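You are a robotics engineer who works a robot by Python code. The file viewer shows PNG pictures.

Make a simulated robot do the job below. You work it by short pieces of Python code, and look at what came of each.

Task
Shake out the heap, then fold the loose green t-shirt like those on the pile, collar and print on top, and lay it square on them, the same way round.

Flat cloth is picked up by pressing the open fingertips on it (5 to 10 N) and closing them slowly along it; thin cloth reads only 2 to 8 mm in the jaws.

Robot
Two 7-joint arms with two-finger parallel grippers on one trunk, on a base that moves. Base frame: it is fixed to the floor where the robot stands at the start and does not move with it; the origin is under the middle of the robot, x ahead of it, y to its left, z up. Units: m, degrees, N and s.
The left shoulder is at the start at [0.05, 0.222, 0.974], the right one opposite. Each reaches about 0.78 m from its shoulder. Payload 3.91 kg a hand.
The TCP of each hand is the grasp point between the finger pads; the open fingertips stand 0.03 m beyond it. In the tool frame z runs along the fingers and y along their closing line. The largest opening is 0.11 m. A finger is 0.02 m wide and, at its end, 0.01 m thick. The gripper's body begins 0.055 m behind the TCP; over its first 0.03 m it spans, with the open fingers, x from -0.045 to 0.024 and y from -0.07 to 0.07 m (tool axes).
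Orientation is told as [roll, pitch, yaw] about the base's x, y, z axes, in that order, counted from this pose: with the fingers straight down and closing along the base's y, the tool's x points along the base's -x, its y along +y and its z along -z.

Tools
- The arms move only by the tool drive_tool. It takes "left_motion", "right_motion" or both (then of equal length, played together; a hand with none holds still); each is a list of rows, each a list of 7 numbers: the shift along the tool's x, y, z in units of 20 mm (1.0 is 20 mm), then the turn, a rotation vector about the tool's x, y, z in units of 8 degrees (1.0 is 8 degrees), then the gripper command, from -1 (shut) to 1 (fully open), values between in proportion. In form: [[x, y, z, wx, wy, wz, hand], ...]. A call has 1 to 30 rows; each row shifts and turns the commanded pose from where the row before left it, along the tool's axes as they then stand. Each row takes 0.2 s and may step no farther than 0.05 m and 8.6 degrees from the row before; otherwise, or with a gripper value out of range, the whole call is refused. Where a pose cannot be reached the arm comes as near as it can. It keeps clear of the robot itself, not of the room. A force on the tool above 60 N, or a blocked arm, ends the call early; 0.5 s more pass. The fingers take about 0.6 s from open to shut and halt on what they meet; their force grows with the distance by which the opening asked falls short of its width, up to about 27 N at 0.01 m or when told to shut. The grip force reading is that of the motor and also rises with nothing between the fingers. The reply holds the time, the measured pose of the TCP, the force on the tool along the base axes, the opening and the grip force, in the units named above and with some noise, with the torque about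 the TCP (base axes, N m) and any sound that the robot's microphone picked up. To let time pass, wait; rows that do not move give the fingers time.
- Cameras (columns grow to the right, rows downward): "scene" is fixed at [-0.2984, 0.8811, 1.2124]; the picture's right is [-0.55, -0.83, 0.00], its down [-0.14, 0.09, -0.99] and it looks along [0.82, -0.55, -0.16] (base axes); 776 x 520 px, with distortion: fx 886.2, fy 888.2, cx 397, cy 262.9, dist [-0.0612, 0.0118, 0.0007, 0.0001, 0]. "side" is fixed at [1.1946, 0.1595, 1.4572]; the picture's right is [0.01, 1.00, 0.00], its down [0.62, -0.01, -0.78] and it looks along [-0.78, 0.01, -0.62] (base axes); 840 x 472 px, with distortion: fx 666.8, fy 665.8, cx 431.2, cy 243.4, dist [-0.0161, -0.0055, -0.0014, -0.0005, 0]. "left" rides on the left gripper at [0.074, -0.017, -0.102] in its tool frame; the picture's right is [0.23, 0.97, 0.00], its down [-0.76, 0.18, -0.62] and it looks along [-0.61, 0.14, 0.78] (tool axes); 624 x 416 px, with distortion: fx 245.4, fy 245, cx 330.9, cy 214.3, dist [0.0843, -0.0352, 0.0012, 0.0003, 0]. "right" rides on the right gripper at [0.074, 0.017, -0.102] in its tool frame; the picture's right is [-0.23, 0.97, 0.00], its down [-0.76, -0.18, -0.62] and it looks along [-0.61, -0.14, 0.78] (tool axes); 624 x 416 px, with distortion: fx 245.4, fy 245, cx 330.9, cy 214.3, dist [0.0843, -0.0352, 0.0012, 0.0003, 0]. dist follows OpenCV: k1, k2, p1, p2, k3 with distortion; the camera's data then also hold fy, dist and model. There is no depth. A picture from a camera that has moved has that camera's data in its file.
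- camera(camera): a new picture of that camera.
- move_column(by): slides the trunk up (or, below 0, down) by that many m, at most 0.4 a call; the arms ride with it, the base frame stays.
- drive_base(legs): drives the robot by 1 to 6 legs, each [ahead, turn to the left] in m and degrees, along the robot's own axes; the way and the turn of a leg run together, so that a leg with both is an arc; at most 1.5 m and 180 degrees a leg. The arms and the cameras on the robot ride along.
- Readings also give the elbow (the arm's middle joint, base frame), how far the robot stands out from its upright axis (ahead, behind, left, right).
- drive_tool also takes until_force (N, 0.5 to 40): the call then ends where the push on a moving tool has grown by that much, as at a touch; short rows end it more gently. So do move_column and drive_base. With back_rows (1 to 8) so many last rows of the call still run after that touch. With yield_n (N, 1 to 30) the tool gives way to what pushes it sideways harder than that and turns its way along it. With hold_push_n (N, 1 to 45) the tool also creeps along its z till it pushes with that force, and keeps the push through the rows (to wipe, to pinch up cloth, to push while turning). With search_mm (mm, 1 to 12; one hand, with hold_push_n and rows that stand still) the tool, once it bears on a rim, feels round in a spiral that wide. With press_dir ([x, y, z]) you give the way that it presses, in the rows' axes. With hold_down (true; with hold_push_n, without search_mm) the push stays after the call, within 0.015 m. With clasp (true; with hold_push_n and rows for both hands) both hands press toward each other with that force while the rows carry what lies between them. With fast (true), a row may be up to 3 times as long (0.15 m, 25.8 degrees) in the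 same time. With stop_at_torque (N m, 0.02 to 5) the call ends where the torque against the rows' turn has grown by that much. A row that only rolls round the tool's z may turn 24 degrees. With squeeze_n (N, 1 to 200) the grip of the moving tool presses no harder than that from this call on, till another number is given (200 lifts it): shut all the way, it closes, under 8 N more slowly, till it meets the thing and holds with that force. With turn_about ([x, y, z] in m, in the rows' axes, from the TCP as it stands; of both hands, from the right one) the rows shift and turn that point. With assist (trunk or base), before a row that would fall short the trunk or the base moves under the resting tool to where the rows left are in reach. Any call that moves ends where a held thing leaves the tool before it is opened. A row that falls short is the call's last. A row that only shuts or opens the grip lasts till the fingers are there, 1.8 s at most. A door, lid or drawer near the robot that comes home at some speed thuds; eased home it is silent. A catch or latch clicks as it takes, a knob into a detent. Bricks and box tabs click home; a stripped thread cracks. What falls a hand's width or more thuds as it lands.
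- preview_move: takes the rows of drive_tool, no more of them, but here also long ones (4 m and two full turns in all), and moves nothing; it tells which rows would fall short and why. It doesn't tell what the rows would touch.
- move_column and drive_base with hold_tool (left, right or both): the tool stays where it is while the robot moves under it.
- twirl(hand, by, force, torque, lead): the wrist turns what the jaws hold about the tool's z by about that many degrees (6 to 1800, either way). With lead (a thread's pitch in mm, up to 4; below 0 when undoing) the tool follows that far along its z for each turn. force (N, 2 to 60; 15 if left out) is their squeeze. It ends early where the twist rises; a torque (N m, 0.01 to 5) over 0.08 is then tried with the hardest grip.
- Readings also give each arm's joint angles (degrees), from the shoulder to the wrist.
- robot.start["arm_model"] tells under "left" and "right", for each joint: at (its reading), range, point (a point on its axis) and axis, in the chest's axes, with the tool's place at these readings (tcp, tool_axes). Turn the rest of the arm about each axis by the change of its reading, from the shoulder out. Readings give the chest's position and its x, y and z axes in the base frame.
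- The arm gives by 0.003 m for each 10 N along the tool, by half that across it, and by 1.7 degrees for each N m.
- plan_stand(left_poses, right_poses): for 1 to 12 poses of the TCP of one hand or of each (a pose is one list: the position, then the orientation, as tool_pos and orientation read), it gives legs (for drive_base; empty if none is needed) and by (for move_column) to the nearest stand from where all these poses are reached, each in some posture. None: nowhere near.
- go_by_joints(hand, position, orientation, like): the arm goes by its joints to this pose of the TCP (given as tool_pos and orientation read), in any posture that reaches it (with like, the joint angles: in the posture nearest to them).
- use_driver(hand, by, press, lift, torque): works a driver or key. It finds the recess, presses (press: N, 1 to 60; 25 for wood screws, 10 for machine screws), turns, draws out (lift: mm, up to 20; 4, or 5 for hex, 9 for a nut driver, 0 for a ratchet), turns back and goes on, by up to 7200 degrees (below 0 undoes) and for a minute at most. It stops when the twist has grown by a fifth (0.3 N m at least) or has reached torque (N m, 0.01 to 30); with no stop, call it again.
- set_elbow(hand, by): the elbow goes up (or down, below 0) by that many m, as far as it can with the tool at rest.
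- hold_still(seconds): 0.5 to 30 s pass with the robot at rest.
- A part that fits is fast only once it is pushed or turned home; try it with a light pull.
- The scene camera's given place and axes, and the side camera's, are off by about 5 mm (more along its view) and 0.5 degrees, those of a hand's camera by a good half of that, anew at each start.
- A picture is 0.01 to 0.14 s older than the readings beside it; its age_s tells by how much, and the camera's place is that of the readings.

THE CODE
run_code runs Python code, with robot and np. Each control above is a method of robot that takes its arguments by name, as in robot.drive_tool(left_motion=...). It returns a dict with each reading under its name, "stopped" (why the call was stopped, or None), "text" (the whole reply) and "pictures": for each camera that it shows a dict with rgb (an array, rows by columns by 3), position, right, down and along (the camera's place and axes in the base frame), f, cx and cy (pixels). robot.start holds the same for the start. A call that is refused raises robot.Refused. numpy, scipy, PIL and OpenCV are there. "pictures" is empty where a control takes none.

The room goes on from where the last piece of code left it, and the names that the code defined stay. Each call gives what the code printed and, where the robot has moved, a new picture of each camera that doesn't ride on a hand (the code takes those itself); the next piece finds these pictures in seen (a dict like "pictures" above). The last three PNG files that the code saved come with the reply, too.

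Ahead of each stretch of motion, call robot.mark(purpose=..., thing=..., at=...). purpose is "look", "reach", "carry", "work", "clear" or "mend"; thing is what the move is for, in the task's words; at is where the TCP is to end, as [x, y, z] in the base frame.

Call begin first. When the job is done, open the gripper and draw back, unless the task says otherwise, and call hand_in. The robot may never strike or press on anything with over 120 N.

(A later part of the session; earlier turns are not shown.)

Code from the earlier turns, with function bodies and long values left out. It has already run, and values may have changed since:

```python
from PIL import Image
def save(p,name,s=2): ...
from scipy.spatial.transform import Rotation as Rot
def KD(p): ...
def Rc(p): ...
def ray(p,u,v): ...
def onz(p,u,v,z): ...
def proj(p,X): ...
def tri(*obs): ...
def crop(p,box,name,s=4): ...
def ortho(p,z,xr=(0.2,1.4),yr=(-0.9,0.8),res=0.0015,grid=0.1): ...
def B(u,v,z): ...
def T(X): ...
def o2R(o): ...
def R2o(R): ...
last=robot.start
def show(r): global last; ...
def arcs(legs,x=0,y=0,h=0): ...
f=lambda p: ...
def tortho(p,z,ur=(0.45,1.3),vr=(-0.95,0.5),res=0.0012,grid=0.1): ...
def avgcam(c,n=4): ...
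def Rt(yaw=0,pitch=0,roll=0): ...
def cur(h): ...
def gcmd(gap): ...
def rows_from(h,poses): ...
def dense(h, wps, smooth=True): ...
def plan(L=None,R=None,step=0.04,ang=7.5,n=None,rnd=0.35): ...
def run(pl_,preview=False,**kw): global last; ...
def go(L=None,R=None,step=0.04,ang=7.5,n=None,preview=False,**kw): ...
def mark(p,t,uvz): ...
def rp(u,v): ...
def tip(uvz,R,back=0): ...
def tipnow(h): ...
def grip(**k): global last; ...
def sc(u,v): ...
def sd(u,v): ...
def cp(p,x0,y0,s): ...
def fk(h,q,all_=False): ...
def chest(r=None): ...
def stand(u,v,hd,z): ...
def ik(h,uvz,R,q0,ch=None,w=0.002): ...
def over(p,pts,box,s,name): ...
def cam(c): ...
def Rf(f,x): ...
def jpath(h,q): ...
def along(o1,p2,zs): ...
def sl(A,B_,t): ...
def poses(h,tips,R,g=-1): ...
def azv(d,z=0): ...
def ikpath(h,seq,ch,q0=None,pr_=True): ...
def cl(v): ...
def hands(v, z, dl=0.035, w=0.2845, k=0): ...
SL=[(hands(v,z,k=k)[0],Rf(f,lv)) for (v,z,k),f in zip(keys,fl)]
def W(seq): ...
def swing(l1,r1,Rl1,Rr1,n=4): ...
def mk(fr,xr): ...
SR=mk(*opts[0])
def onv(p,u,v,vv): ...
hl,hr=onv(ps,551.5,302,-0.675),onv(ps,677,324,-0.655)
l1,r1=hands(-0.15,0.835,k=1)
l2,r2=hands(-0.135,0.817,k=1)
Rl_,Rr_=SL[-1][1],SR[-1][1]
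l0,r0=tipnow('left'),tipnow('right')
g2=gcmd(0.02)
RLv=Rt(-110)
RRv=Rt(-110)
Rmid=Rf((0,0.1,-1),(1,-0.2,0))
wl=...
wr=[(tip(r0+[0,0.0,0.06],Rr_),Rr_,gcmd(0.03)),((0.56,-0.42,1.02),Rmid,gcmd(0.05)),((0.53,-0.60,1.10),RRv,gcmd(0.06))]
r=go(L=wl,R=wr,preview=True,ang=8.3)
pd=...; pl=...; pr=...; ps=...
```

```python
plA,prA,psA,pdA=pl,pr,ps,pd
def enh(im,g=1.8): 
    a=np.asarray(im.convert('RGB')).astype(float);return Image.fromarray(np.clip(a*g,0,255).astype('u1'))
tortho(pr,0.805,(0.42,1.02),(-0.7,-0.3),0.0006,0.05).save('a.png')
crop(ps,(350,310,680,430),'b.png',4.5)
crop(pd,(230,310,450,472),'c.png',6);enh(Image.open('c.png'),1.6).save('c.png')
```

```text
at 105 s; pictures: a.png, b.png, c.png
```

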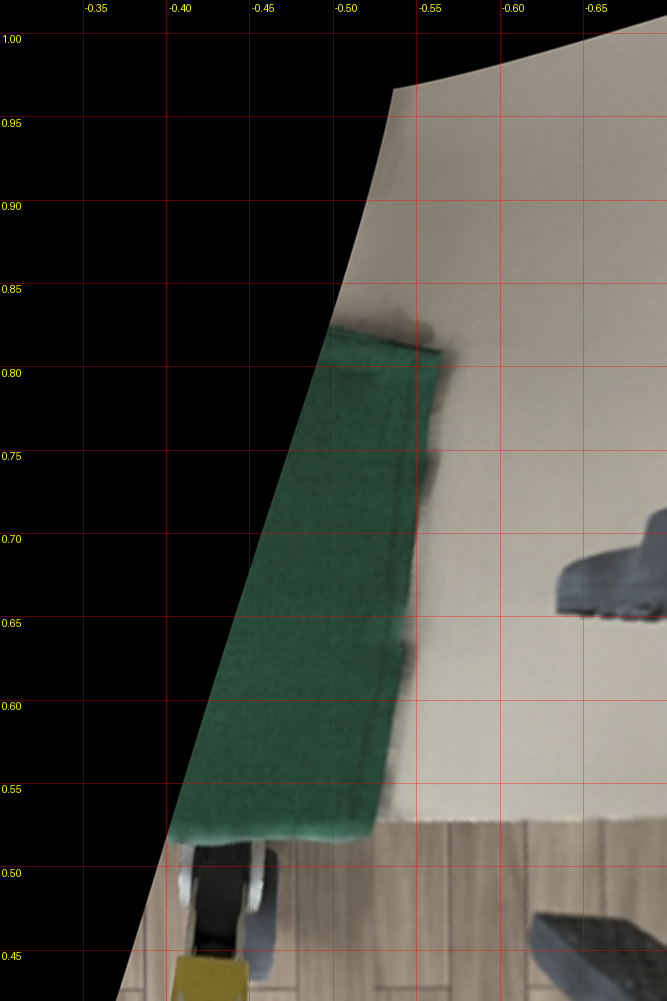

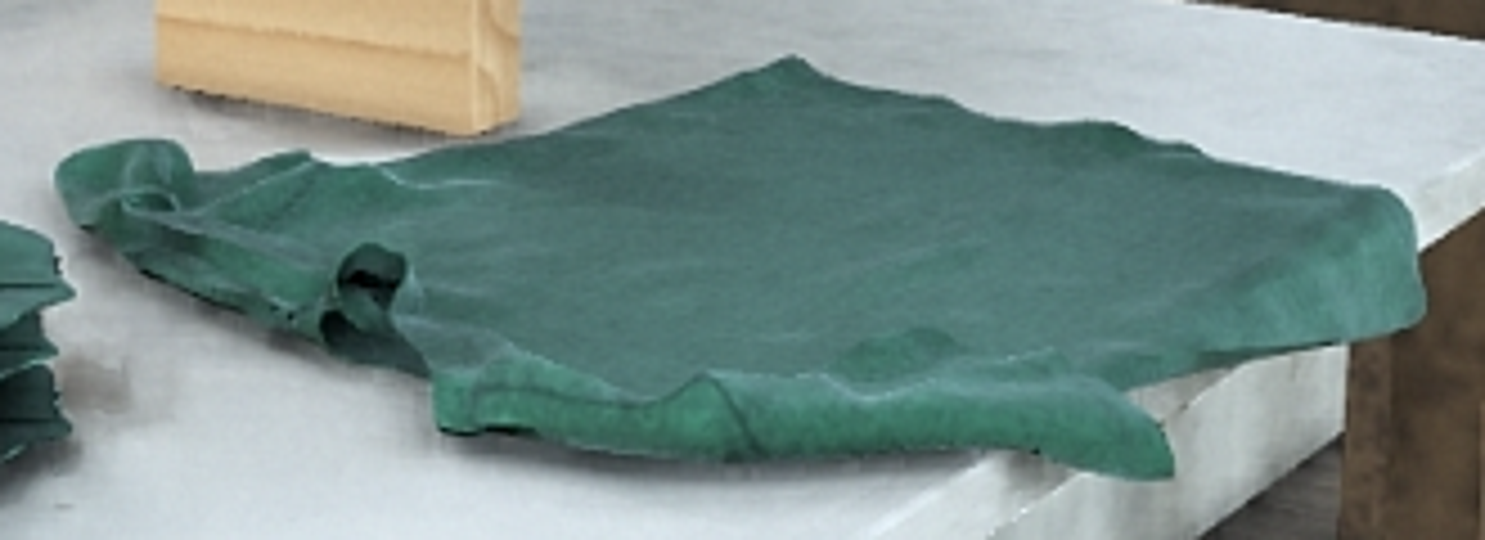

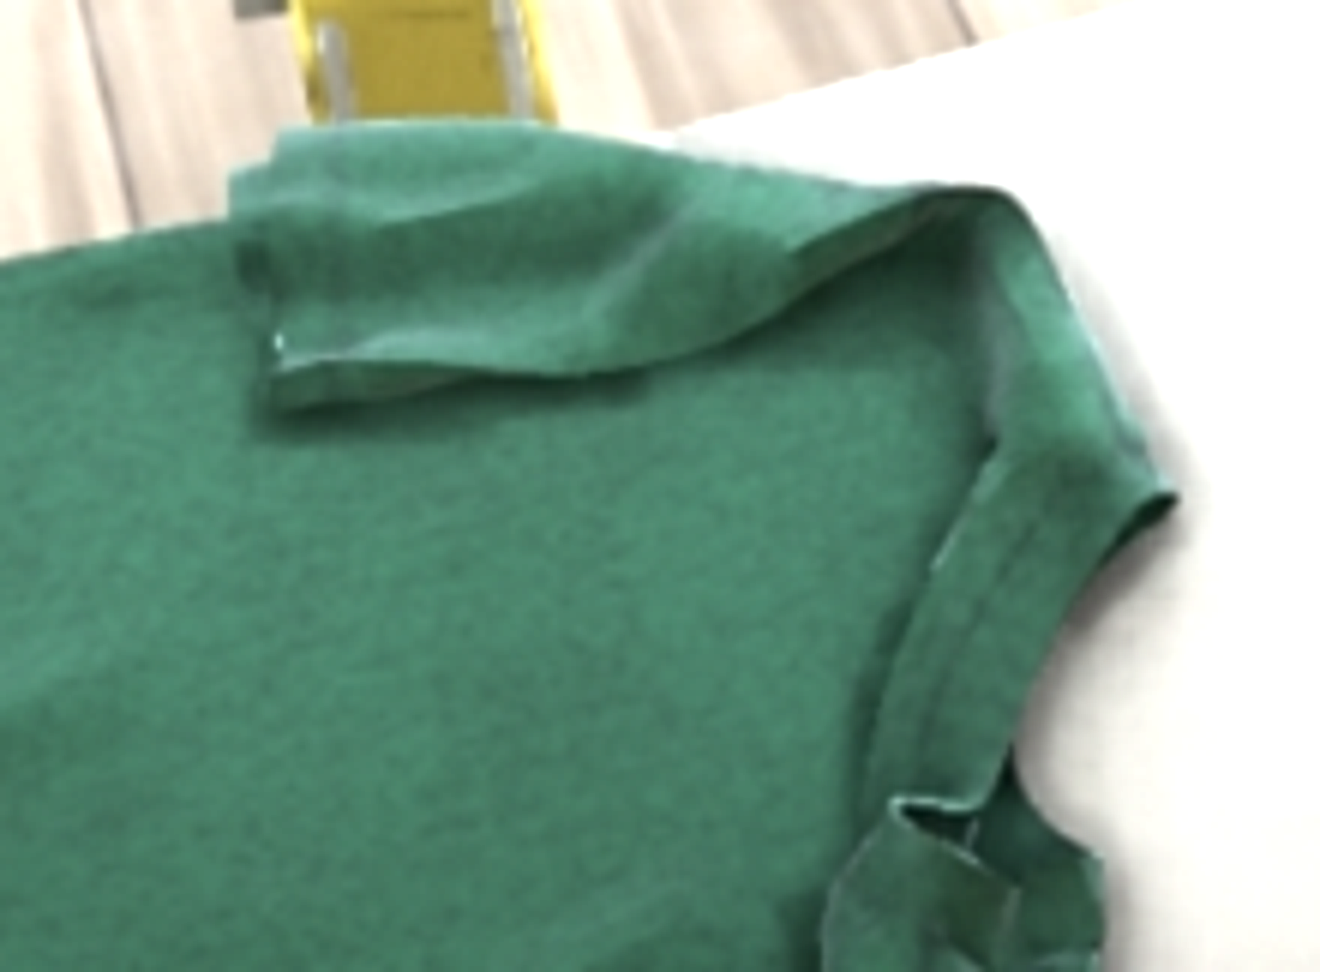

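```python
AX=80;av=azv(AX);lv=azv(AX-90);O=np.array([0.728,-0.087,0])
def SH(s,l,z): return O-av*s+lv*l+np.array([0,0,z])
def toS(X): d=np.array(X)-O;return np.array([-d@av,d@lv,X[2]])
b=cp(psA,350,310,4.5);c=cp(pdA,230,310,6)
def lo(u,v): # ortho pixel of plA -> observation
    return (plA,*proj(plA,B(1.02-v*0.0006,0.05-u*0.0006,0.805))[0])
for nm,o in [('neck near',[c(1178,497),b(437,430),lo(215,578)]),('cuff low',[b(1172,478),lo(455,882)]),('loop',[c(895,802),b(410,262)]),('cuff top',[c(280,372),lo(500,740)]),('far hem',[b(793,57),(prA,486,67)]),('shoulder',[c(975,192),b(712,375),lo(250,712)])]:
    X,e=tri(*o);print(nm,T(X),toS(T(X)),e)
def onu(p,u,v,uu):
    o,d=ray(p,u,v);o,d=T(o),T(d);return o+d*(uu-o[0])/d[0]
print('hang corner',onv(*b(1422,318),-0.52),'slab',onu(psA,660,369,0.526),onu(psA,600,414,0.526),onu(psA,709,325,0.526),onu(psA,709,337,0.526))
def roll(R,d): return R@Rot.from_euler('z',d,degrees=True).as_matrix()
Rs=Rf((0.707,0.707,0),(0,0,1))
def foldseqR(Rs):
    out=[(np.array([0.48,-0.545,0.76]),Rs),(np.array([0.518,-0.507,0.76]),Rs)]
    for X,f,rl in [((0.49,-0.51,0.785),(0.65,0.7,-0.15),45),((0.50,-0.512,0.83),(0.5,0.7,-0.4),100),((0.555,-0.52,0.865),(0.3,0.7,-0.6),165),((0.615,-0.525,0.825),(0.1,0.65,-0.75),220)]:
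        f=B(*f);f/=np.linalg.norm(f);ax=np.cross(Rs[:,2],f);Q=Rot.from_rotvec(ax/np.linalg.norm(ax)*np.arccos(Rs[:,2]@f)).as_matrix()@Rs
        out.append((np.array(X),roll(Q,rl)))
    return out
for x in (1,-1):
    print('camera',x);ikpath('right',foldseqR(Rf((0.707,0.707,0),(0,0,x))),None,q0=[20,50,-40,100,-80,60,-100 if x>0 else 60])
```

```text
neck near [ 0.673 -0.076  0.808] [-0.001 -0.056  0.808] [0.0018, 0.0017, 0.0024]
cuff low [ 0.489 -0.227  0.788] [ 0.18  -0.211  0.788] [0.0042, 0.0042]
loop [ 0.738 -0.156  0.831] [0.066 0.022 0.831] [0.0004, 0.0004]
cuff top [ 0.578 -0.243  0.817] [ 0.18  -0.12   0.817] [0.0016, 0.0016]
far hem [ 0.807 -0.562  0.813] [0.454 0.161 0.813] [0.0014, 0.0014]
shoulder [ 0.594 -0.096  0.833] [ 0.032 -0.131  0.833] [0.0041, 0.0051, 0.0016]
hang corner [ 0.514 -0.52   0.761] slab [ 0.526 -0.522  0.778] [ 0.526 -0.269  0.769] [ 0.526 -0.793  0.803] [ 0.526 -0.798  0.778]
camera 1
right [ 0.48  -0.545  0.76 ] [ -51.   47.   -2.  102.  -11.   54. -147.] 0.0 0.0 [ 0.125 -0.719  0.968]
right [ 0.518 -0.507  0.76 ] [ -42.   45.   -9.  105.  -14.   45. -145.] 0.0 0.0 [ 0.143 -0.712  0.941]
right [ 0.49  -0.51   0.785] [ -57.   63.   -6.  118.    6.   35. -115.] 0.0 0.0 [ 0.163 -0.771  1.021]
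right [ 0.5   -0.512  0.83 ] [-66.  56.  25. 134. -59.  32.  15.] 0.0 0.0 [ 0.13  -0.756  1.032]
right [ 0.555 -0.52   0.865] [-65.  83.  40. 131. -62.  37. 109.] 0.0 0.0 [ 0.246 -0.811  1.088]
right [ 0.615 -0.525  0.825] [-66. 114.  35. 112. -41.  36. 154.] 0.0 0.0 [ 0.39  -0.795  1.152]
camera -1
right [ 0.48  -0.545  0.76 ] [-44.  64. -22. 102.  16.  55.  10.] 0.0 0.0 [ 0.183 -0.772  1.001]
right [ 0.518 -0.507  0.76 ] [-34.  59. -27. 105.  13.  45.  13.] 0.0 0.0 [ 0.191 -0.76   0.971]
right [ 0.49  -0.51   0.785] [-43.  78. -29. 118.  35.  41.  40.] 0.0 0.0 [ 0.228 -0.802  1.049]
right [ 0.5   -0.512  0.83 ] [-37. 109. -33. 134.  63.  35.  85.] 0.0 0.0 [ 0.33  -0.806  1.174]
right [ 0.555 -0.52   0.865] [ -2. 100. -31. 131. 140. -25.  91.] 0.0 0.0 [ 0.281 -0.813  1.153]
right [ 0.615 -0.525  0.825] [-55. 125.  17. 112. 164. -30. 134.] 0.0 0.0 [ 0.42  -0.771  1.198]
at 105 s; pictures: none, as the robot has not moved
```

```python
def aim(R,f):
    f=B(*f);f/=np.linalg.norm(f);ax=np.cross(R[:,2],f);n=np.linalg.norm(ax)
    return R if n<1e-6 else Rot.from_rotvec(ax/n*np.arctan2(n,R[:,2]@f)).as_matrix()@R
def foldseqR(Rs):
    out=[(np.array([0.48,-0.545,0.76]),Rs),(np.array([0.518,-0.507,0.76]),Rs)]
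    for X,f,rl in [((0.49,-0.51,0.78),(0.55,0.8,-0.1),35),((0.495,-0.512,0.83),(0.3,0.9,-0.3),90),((0.555,-0.52,0.865),(0.1,0.85,-0.5),150),((0.615,-0.525,0.825),(0.0,0.7,-0.7),205)]:
        out.append((np.array(X),roll(aim(Rs,f),rl)))
    return out
c_,C_=chest();ch=(c_+[0,0,0.10],C_)
for x in (1,-1):
    for q0 in ([0,40,-20,90,-20,70,-140 if x>0 else 40],[0,40,-20,90,160,-70,40 if x>0 else -140]):
        print('camera',x);ikpath('right',foldseqR(Rf((0.707,0.707,0),(0,0,x))),ch,q0=q0)
```

```text
camera 1
right [ 0.48  -0.545  0.76 ] [ -31.   40.  -19.   75.  -12.   65. -154.] 0.0 0.0 [ 0.17  -0.692  1.003]
right [ 0.518 -0.507  0.76 ] [ -26.   37.  -22.   78.  -14.   57. -152.] 0.0 0.0 [ 0.184 -0.68   0.986]
right [ 0.49 -0.51  0.78] [ -25.   53.  -32.   87.   -8.   53. -118.] 0.0 0.0 [ 0.203 -0.74   1.035]
right [ 0.495 -0.512  0.83 ] [ -9.  74. -48. 103. -12.  44. -47.] 0.0 0.0 [ 0.261 -0.797  1.115]
right [ 0.555 -0.52   0.865] [ 22.  75. -60. 104. -41.  48.  55.] 0.0 0.0 [ 0.307 -0.803  1.13 ]
right [ 0.615 -0.525  0.825] [ 44.  63. -74.  93. -62.  54. 135.] 0.0 0.0 [ 0.376 -0.782  1.106]
camera 1
right [ 0.48  -0.545  0.76 ] [-32.  37. -15.  75. 164. -66.  29.] 0.0 0.0 [ 0.164 -0.683  0.999]
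right [ 0.518 -0.507  0.76 ] [-27.  34. -18.  78. 162. -58.  31.] 0.0 0.0 [ 0.179 -0.671  0.983]
right [ 0.49 -0.51  0.78] [-29.  49. -25.  87. 164. -54.  68.] 0.0 0.0 [ 0.188 -0.727  1.027]
right [ 0.495 -0.512  0.83 ] [-15.  72. -41. 103. 164. -44. 137.] 0.0 0.0 [ 0.253 -0.794  1.109]
right [ 0.555 -0.52   0.865] [-17.  77. -43. 108. 164. -34. 172.] 0.099 26.7 [ 0.253 -0.802  1.132]
right [ 0.615 -0.525  0.825] [ 76. -23. 118.  93. 112. 103.  50.] 0.0 0.0 [ 0.567 -0.442  1.136]
camera -1
right [ 0.48  -0.545  0.76 ] [-31.  39. -17.  75. -14.  65.  27.] 0.0 0.0 [ 0.167 -0.688  1.002]
right [ 0.518 -0.507  0.76 ] [-26.  36. -20.  78. -16.  58.  29.] 0.0 0.0 [ 0.182 -0.676  0.985]
right [ 0.49 -0.51  0.78] [-26.  52. -30.  87. -10.  53.  63.] 0.0 0.0 [ 0.199 -0.737  1.033]
right [ 0.495 -0.512  0.83 ] [-11.  74. -46. 103. -13.  44. 134.] 0.0 0.0 [ 0.259 -0.797  1.114]
right [ 0.555 -0.52   0.865] [-66. 133.  -2. 109.  40.  46. 172.] 0.019 1.8 [ 0.463 -0.751  1.278]
right [ 0.615 -0.525  0.825] [-66. 125.  19. 107. 164. -30. 109.] 0.054 5.5 [ 0.436 -0.771  1.268]
camera -1
right [ 0.48  -0.545  0.76 ] [ -32.   37.  -15.   75.  164.  -66. -151.] 0.0 0.0 [ 0.164 -0.683  0.999]
right [ 0.518 -0.507  0.76 ] [ -27.   34.  -18.   78.  162.  -58. -150.] 0.0 0.0 [ 0.179 -0.671  0.983]
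right [ 0.49 -0.51  0.78] [ -29.   49.  -25.   87.  164.  -54. -112.] 0.0 0.0 [ 0.188 -0.727  1.027]
right [ 0.495 -0.512  0.83 ] [-15.  72. -41. 103. 164. -44. -43.] 0.0 0.0 [ 0.253 -0.794  1.109]
right [ 0.555 -0.52   0.865] [ 17.  74. -54. 105. 137. -49.  57.] 0.0 0.0 [ 0.303 -0.801  1.124]
right [ 0.615 -0.525  0.825] [ 58.  63. -94.  93. 127. -49. 130.] 0.0 0.0 [ 0.393 -0.785  1.133]
at 105 s; pictures: none, as the robot has not moved
```

```python
Rs=Rf((0.707,0.707,0),(0,0,1));Ra=Rt(-10)
mark('reach','rolled-back collar of the green t-shirt',(0.765,-0.15,0.94))
show(robot.move_column(by=0.10))
Rr0=cur('right')[1];Rl0=cur('left')[1]
wl=[((0.72,-0.13,1.08),sl(Rl0,Ra,0.7),gcmd(0.05)),((0.765,-0.15,0.95),Ra,gcmd(0.05))]
Rm=sl(Rr0,Rs,0.8)
wr=[(tip((0.475,-0.555,0.91),Rm),Rm,gcmd(0.04)),(tip((0.475,-0.55,0.765),Rs),Rs,gcmd(0.035))]
r=go(L=wl,R=wr,preview=True)
if 'every row' in r['text']:
    go(L=wl,R=wr)
    ps,pd,pr,pl=[avgcam(c,2) for c in ['scene','side','right','left']]
    enh(tortho(pl,0.815,(0.65,1.0),(-0.35,-0.02),0.0003,0.05),1.5).save('a.png');over(pr,[(0.514,-0.52,0.761)],(130,0,530,260),3.5,'r.png')
```

```text
t 106.6 stopped None base [0.3427, -0.1856, 14.7] chest z 1.2129
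  left uvz [ 0.646 -0.11   1.269] ori [-0.2, 0.0, -74.6] F [0.2, -0.3, -0.1] gap 0.0589 gf 0.1 q [132.5, 48.3, -96.2, 101.1, 123.7, -109.1, -32.5]
  right uvz [ 0.604 -0.518  1.198] ori [0.2, 0.3, -74.3] F [1.3, 3.8, 0.0] gap 0.0598 gf 0.2 q [114.5, 50.7, -84.3, 112.5, -65.5, 105.8, -24.7]
right hand would fall short: row 12, 13, 14, 15 (row 12: joint 3, 7 at its end (1 is at the shoulder); short by 0.033 m and 4.0 degrees; another posture of the arm reaches the last pose; with assist the robot looks for a place from which the rows are in reach)
at 107 s; pictures: scene, side
```

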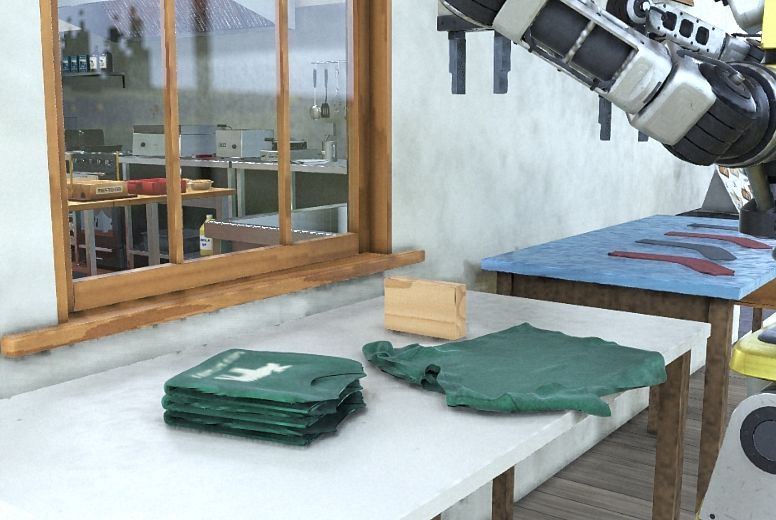

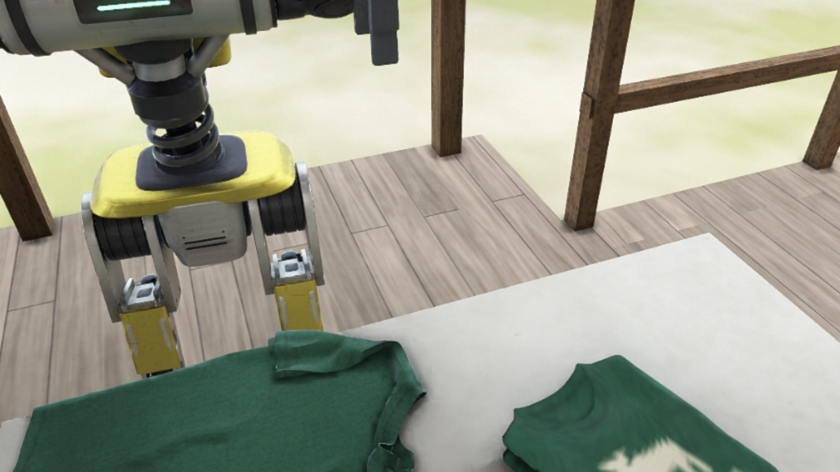

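```python
Ra1=Rf((0.1,0.6,-0.8),(0,1,0.5));Ra2=Rf((0.35,0.9,-0.3),(0,0,1))
wl=[((0.69,-0.12,1.14),sl(Rl0,Ra,0.45),gcmd(0.05)),((0.745,-0.14,1.01),sl(Rl0,Ra,0.9),gcmd(0.05)),((0.765,-0.15,0.95),Ra,gcmd(0.05))]
wr=[(tip((0.52,-0.56,0.98),Ra1),Ra1,gcmd(0.05)),(tip((0.465,-0.56,0.81),Ra2),Ra2,gcmd(0.04)),(tip((0.475,-0.55,0.765),Rs),Rs,gcmd(0.035))]
r=go(L=wl,R=wr,preview=True)
if 'every row' in r['text']:
    go(L=wl,R=wr)
    ps,pd,pr,pl=[avgcam(c,2) for c in ['scene','side','right','left']]
    enh(tortho(pl,0.815,(0.65,1.0),(-0.35,-0.02),0.0003,0.05),1.5).save('a.png');over(pr,[(0.514,-0.52,0.761)],(130,0,530,260),3.5,'r.png')
```

```text
every row is in reach
t 110.4 stopped None base [0.3426, -0.1856, 14.7] chest z 1.2141
  left uvz [ 0.765 -0.151  0.951] ori [0.0, 0.1, 10.1] F [0.2, -0.7, 1.9] gap 0.0499 gf 0.1 q [100.2, 34.3, -119.2, 88.3, 99.9, -67.2, 45.0]
  right uvz [ 0.453 -0.571  0.765] ori [180.0, 89.7, 64.9] F [0.0, 10.7, 4.0] gap 0.0346 gf 0.1 q [-19.1, 53.9, -49.5, 75.1, 17.8, 66.9, -172.3]
   left joints allow a turn about the tool's z of [210.0, -130.0]
   right joints allow a turn about the tool's z of [360.0, -40.0]
at 110 s; pictures: scene, side, a.png, r.png
```

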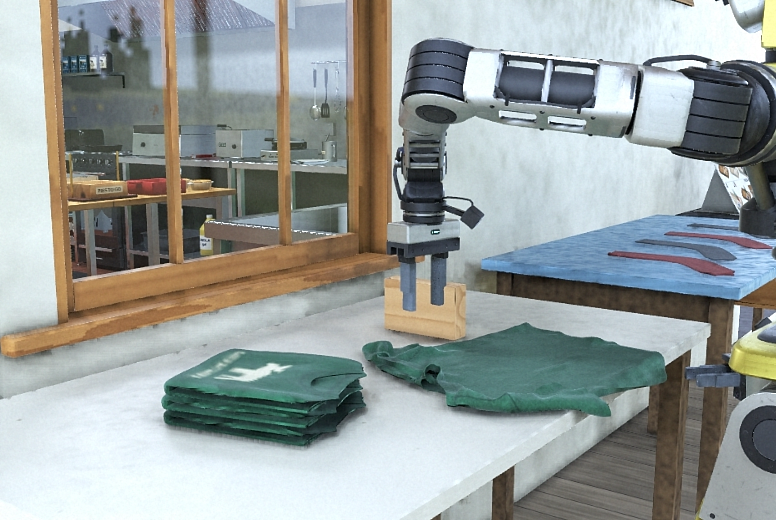

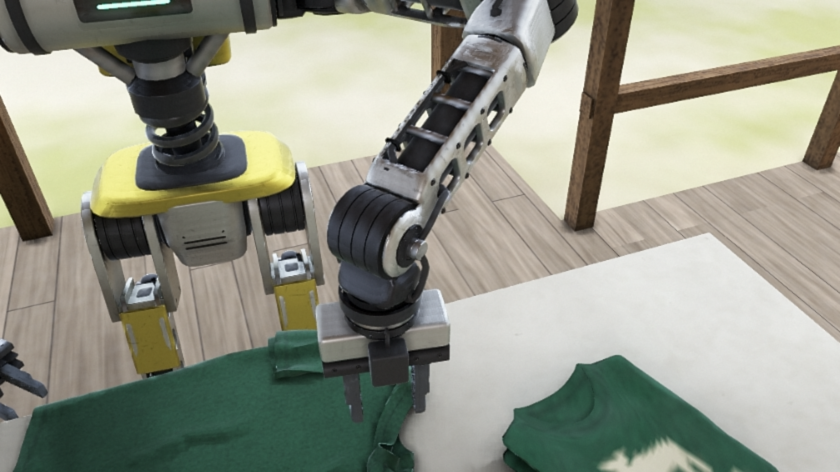

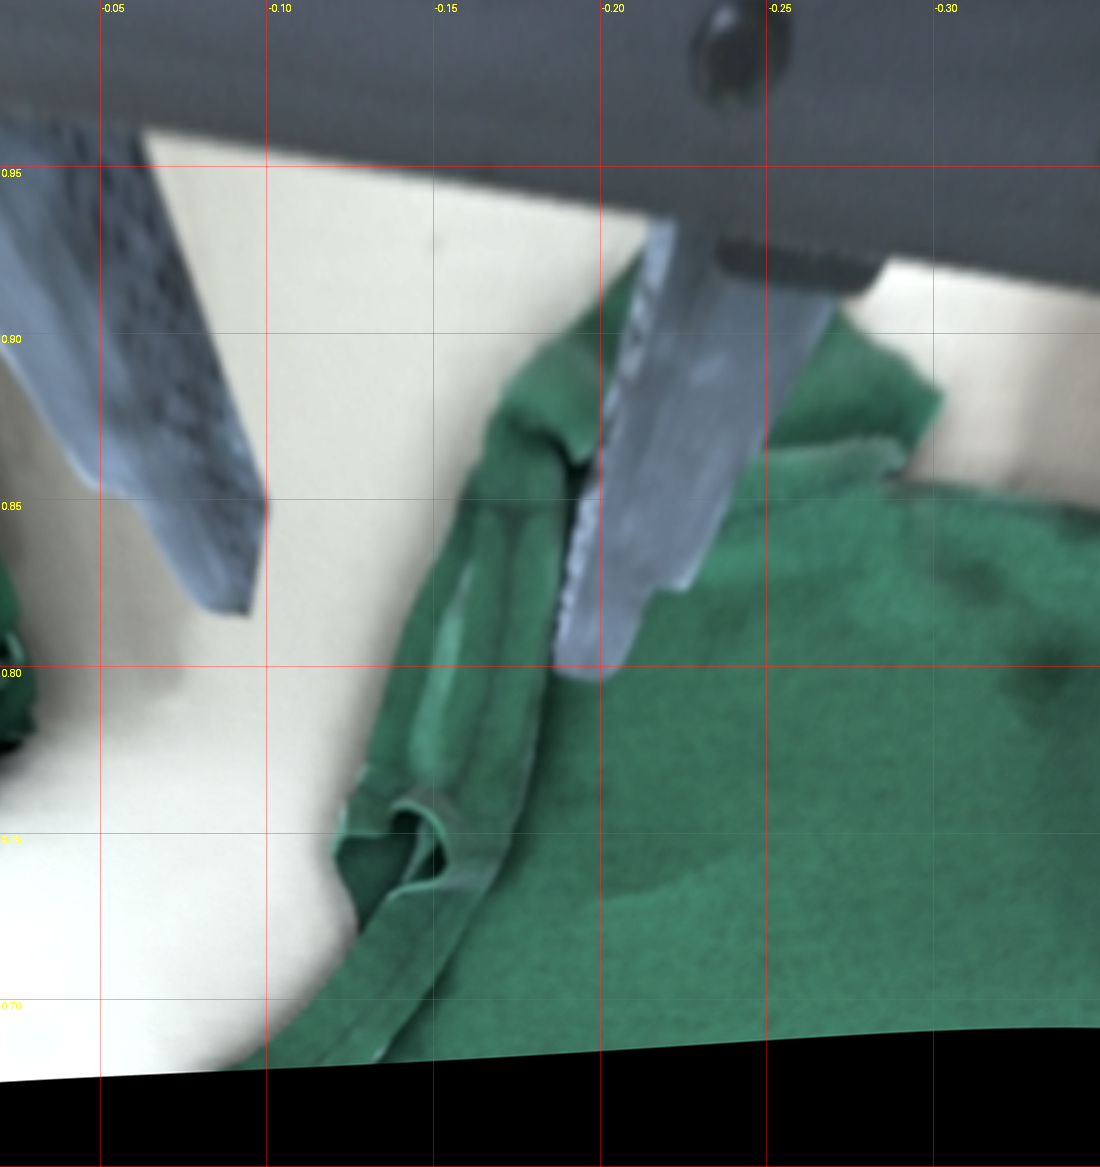

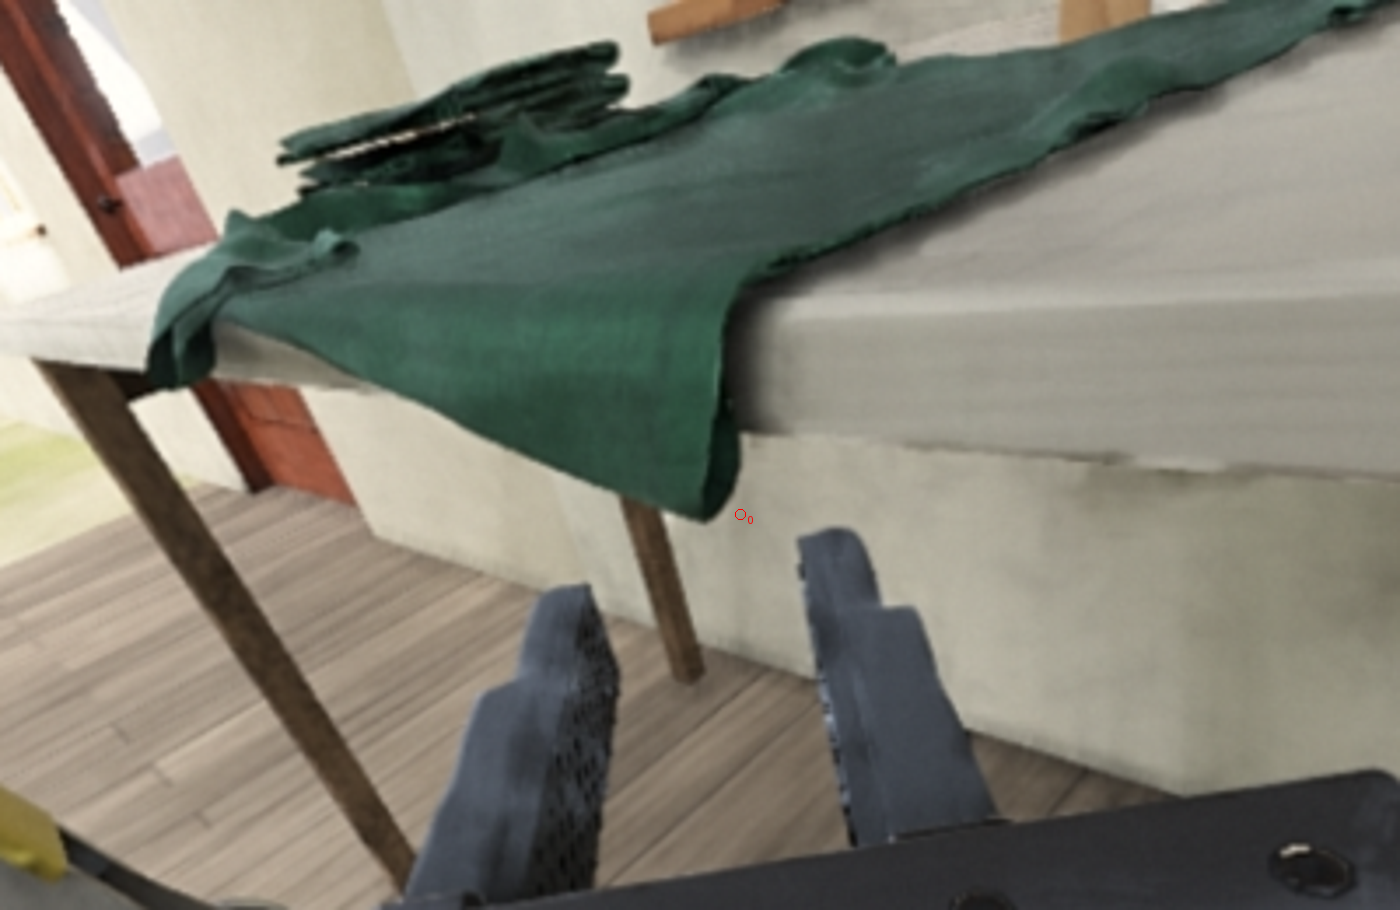

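```python
plB,prB=pl,pr
def oo(p,z,ur,vr,res): return lambda u,v:(p,*proj(p,B(ur[1]-v*res,vr[1]-u*res,z))[0])
b1=oo(plB,0.815,(0.65,1.0),(-0.35,-0.02),0.0003);a1=oo(plA,0.805,(0.42,1.02),(-0.7,0.05),0.0006)
for nm,o in [('junction',[b1(515,512),a1(385,281)]),('loop far',[b1(410,802),a1(338,433)]),('loop near',[b1(445,878),a1(355,465)])]:
    X,e=tri(*o);print(nm,T(X),e)
tg=(0.756,-0.146,0.816)
mark('reach','rolled-back collar of the green t-shirt',tip(tg,Ra))
go(L=[(tip(tg,Ra),Ra,gcmd(0.042))],step=0.03)
pl=avgcam('left',2);over(pl,[],(180,40,480,240),4,'l.png');enh(Image.open('l.png'),1.4).save('l.png')
ps=cam('scene');crop(ps,(350,300,550,430),'b.png',6)
```

```text
junction [ 0.842 -0.175  0.823] [0.0011, 0.0011]
loop far [ 0.752 -0.144  0.84 ] [0.0006, 0.0006]
loop near [ 0.732 -0.154  0.84 ] [0.0007, 0.0007]
t 111.9 stopped None base [0.3426, -0.1856, 14.7] chest z 1.213
  left uvz [ 0.757 -0.146  0.846] ori [-0.2, 0.0, 10.1] F [0.1, 2.3, 2.0] gap 0.0409 gf 0.1 q [88.7, 31.1, -123.5, 82.1, 94.2, -55.9, 45.2]
  right uvz [ 0.454 -0.571  0.766] ori [173.1, 89.8, 58.1] F [1.2, 9.7, 2.7] gap 0.0346 gf 0.0 q [-18.9, 54.5, -50.0, 75.8, 18.4, 66.5, -172.6]
   left joints allow a turn about the tool's z of [210.0, -130.0]
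at 112 s; pictures: scene, side, l.png, b.png
```

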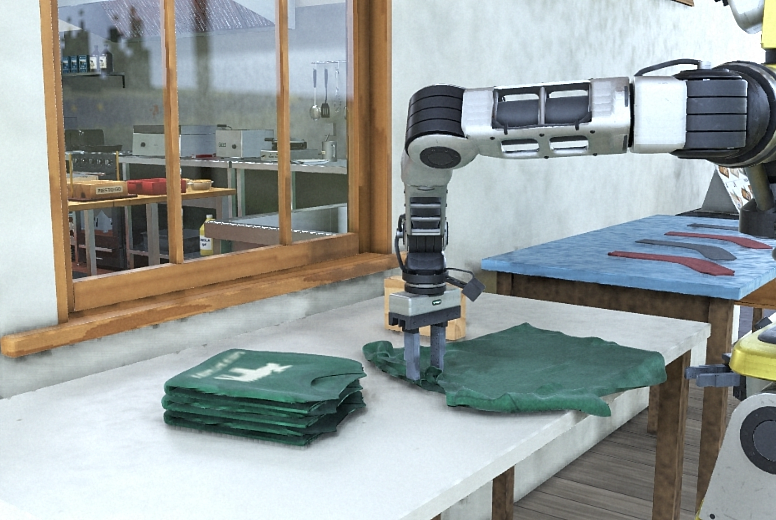

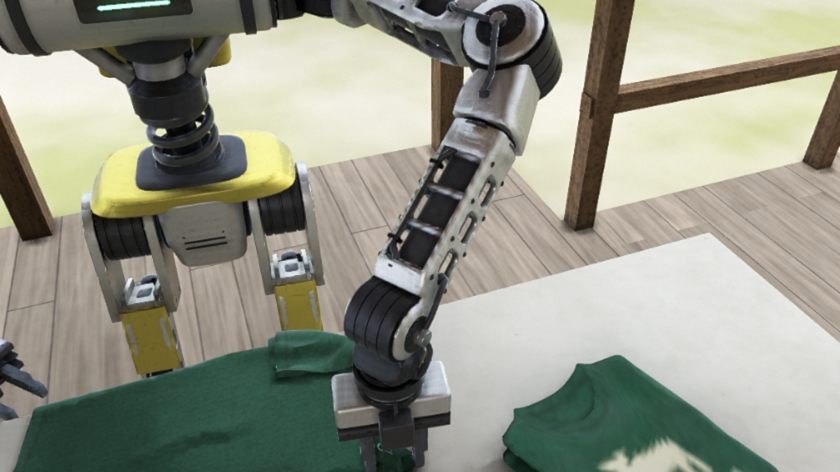

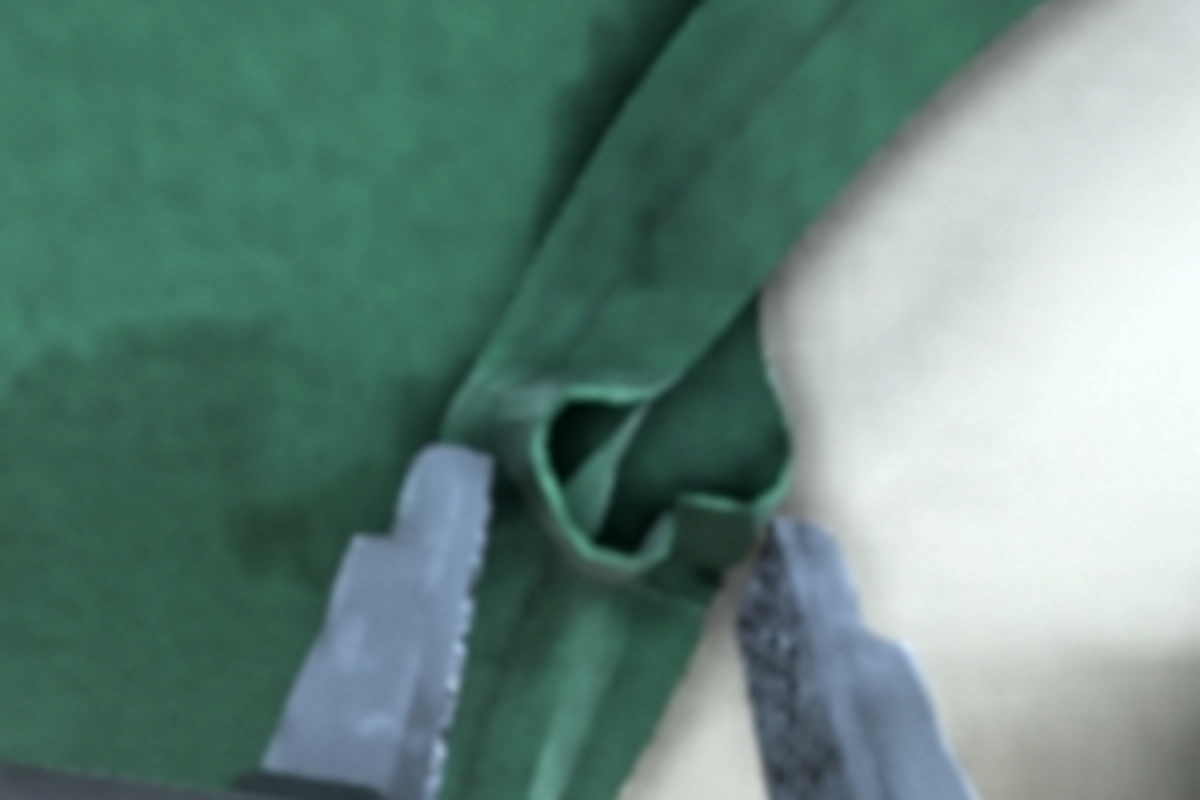

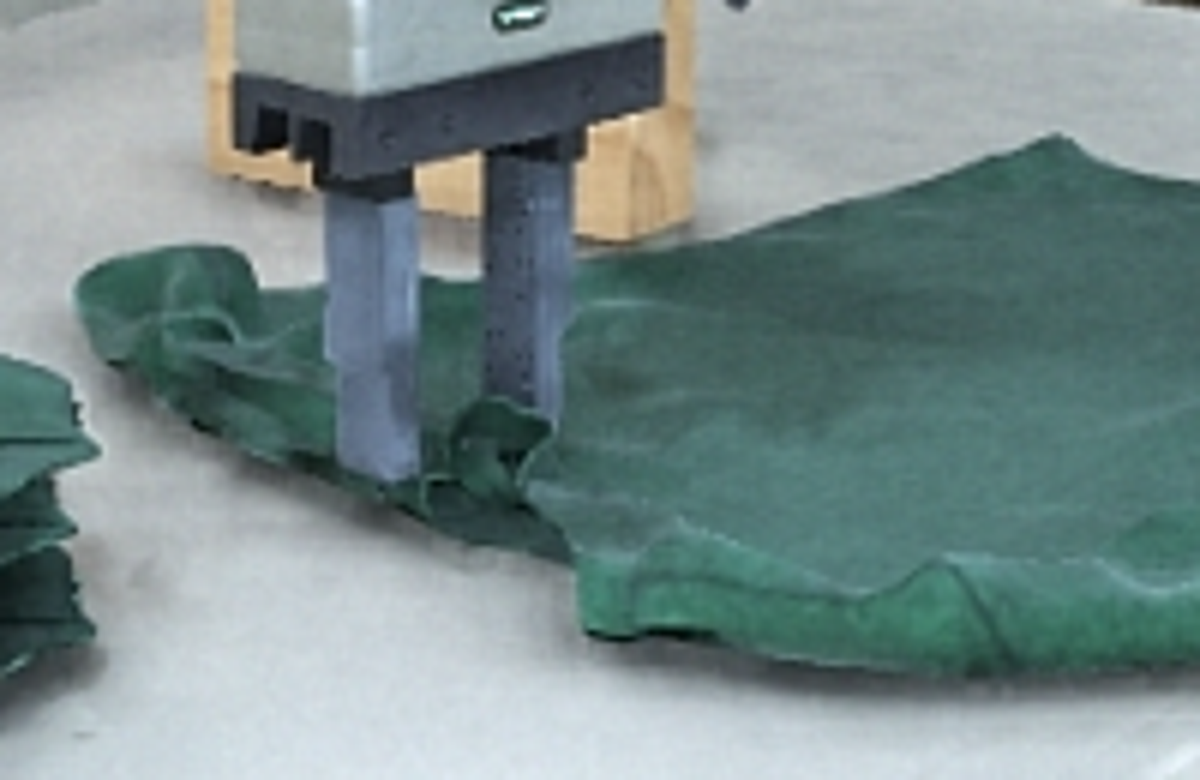

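```python
go(L=[(tip((0.753,-0.147,0.821),Ra),Ra,gcmd(0.025)),(None,None,-1),(None,None,-1)],n=5)
if last['left_finger_gap']>0.0012:
    mark('work','unroll the collar of the green t-shirt',tip((0.782,-0.093,0.818),Ra))
    go(L=[(tip((0.765,-0.125,0.832),Ra),Ra,None),(tip((0.782,-0.095,0.822),Ra),Ra,None)],step=0.015)
pl=avgcam('left',2);over(pl,[],(130,0,530,260),3.5,'l.png');enh(Image.open('l.png'),1.4).save('l.png')
ps=cam('scene');crop(ps,(340,300,540,430),'b.png',6)
```

```text
t 113.3 stopped None base [0.3427, -0.1856, 14.7] chest z 1.213
  left uvz [ 0.752 -0.147  0.851] ori [0.1, -0.4, 10.0] F [0.4, 2.3, 1.4] gap 0.0025 gf 19.9 q [89.7, 31.6, -123.7, 84.4, 93.1, -56.1, 47.1]
  right uvz [ 0.454 -0.571  0.766] ori [174.6, 89.8, 59.6] F [1.3, 9.7, 2.7] gap 0.0346 gf 0.1 q [-18.8, 54.5, -50.0, 75.8, 18.3, 66.6, -172.6]
   left_mean force [0.5, 2.26, 1.36]
   right_mean force [1.22, 9.75, 2.68]
   left joints allow a turn about the tool's z of [210.0, -130.0]
t 114.8 stopped None base [0.3427, -0.1856, 14.7] chest z 1.213
  left uvz [ 0.782 -0.095  0.851] ori [0.1, 0.4, 10.0] F [0.1, -2.1, 0.8] gap 0.0025 gf 20.1 q [87.7, 35.6, -121.4, 76.2, 96.8, -58.2, 34.2]
  right uvz [ 0.454 -0.571  0.766] ori [174.6, 89.8, 59.6] F [1.0, 9.5, 2.7] gap 0.0346 gf 0.0 q [-18.8, 54.5, -50.0, 75.8, 18.3, 66.6, -172.6]
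   left joints allow a turn about the tool's z of [200.0, -140.0]
at 115 s; pictures: scene, side, l.png, b.png
```

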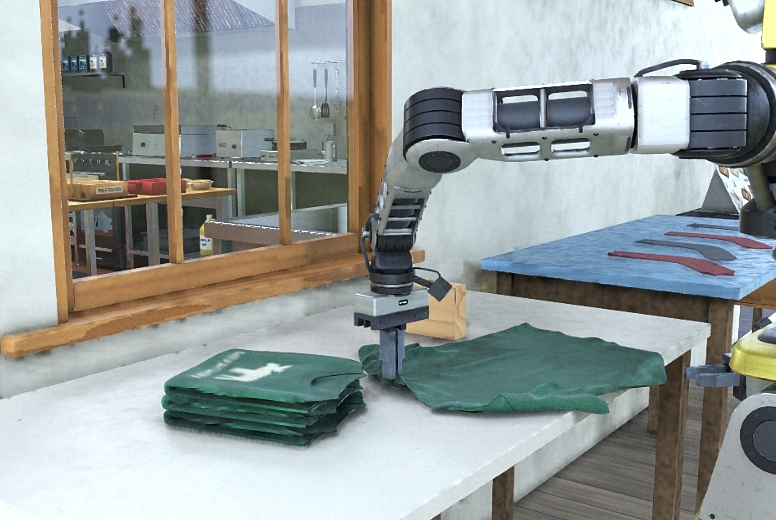

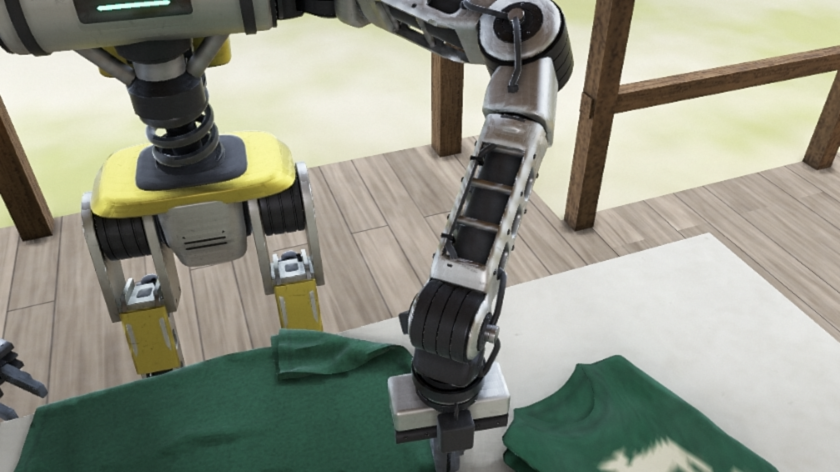

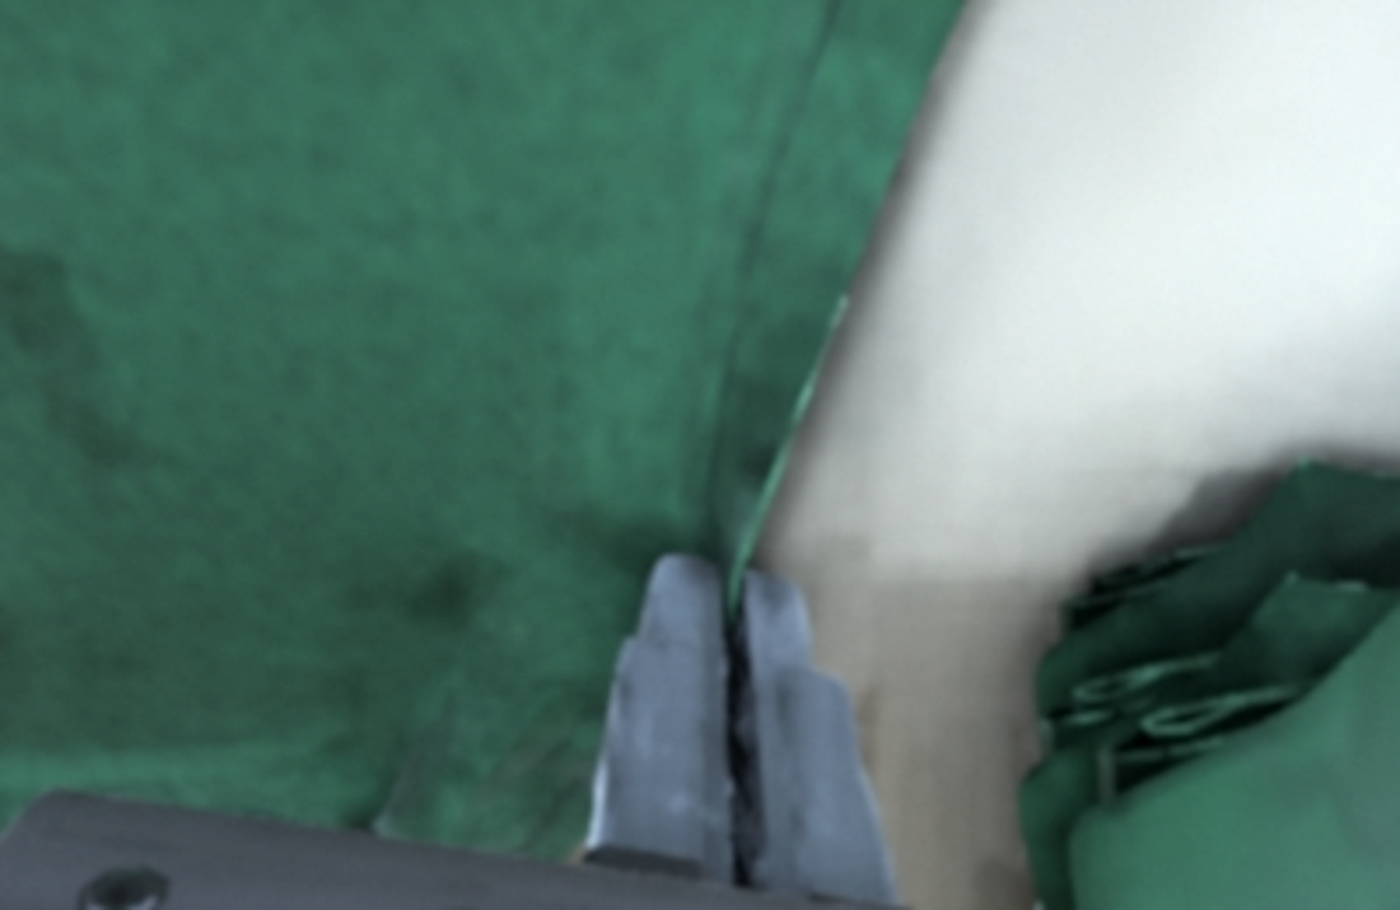

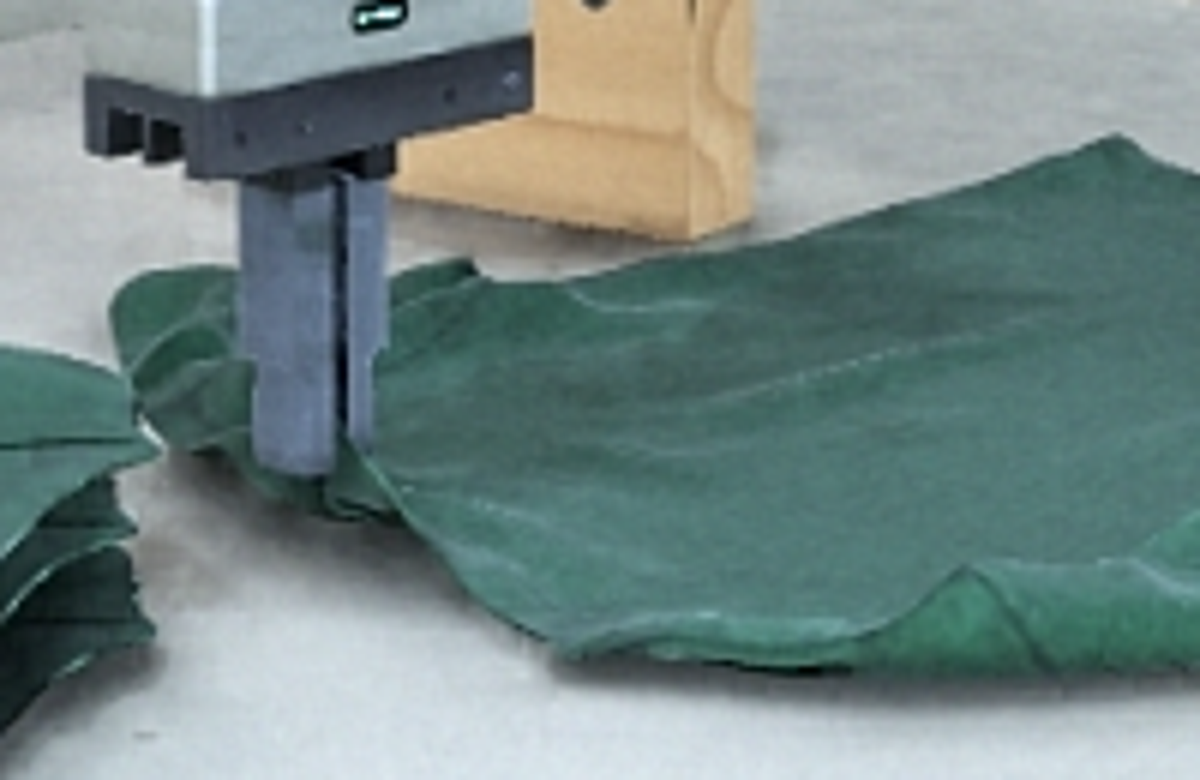

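```python
go(L=[(tip((0.784,-0.090,0.814),Ra),Ra,None),(tip((0.784,-0.088,0.815),Ra),Ra,gcmd(0.025))],n=4)
mark('reach','near sleeve of the green t-shirt',(0.58,-0.235,0.84))
Rb=Rt(-60)
go(L=[((0.775,-0.09,0.90),Ra,gcmd(0.04)),((0.70,-0.13,1.03),Rb,gcmd(0.05))])
pl=avgcam('left',3);plC=pl
enh(tortho(pl,0.81,(0.45,1.0),(-0.40,0.02),0.0005,0.05),1.5).save('a.png')
ps=cam('scene');psC=ps;crop(ps,(350,310,680,430),'b.png',4.5)
```

```text
t 116.0 stopped None base [0.3427, -0.1856, 14.7] chest z 1.213
  left uvz [ 0.784 -0.088  0.846] ori [-0.1, -0.2, 10.4] F [1.2, -1.0, 0.2] gap 0.0247 gf 0.0 q [86.9, 36.2, -121.3, 75.4, 96.4, -57.2, 33.6]
  right uvz [ 0.454 -0.571  0.766] ori [173.4, 89.8, 58.3] F [1.2, 9.9, 2.8] gap 0.0346 gf 0.0 q [-18.8, 54.5, -50.0, 75.8, 18.3, 66.6, -172.6]
   left joints allow a turn about the tool's z of [200.0, -140.0]
t 118.4 stopped None base [0.3427, -0.1856, 14.7] chest z 1.2115
  left uvz [ 0.7  -0.13  1.03] ori [0.1, 0.0, -40.2] F [0.3, 0.2, 0.5] gap 0.0488 gf 0.2 q [111.6, 46.6, -115.6, 108.7, 101.0, -76.5, 2.3]
  right uvz [ 0.454 -0.571  0.766] ori [173.2, 89.8, 58.2] F [0.7, 10.2, 1.8] gap 0.0346 gf 0.1 q [-19.0, 54.8, -49.9, 76.3, 18.5, 66.4, -172.7]
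   left joints allow a turn about the tool's z of [170.0, -180.0]
at 118 s; pictures: scene, side, a.png, b.png
```

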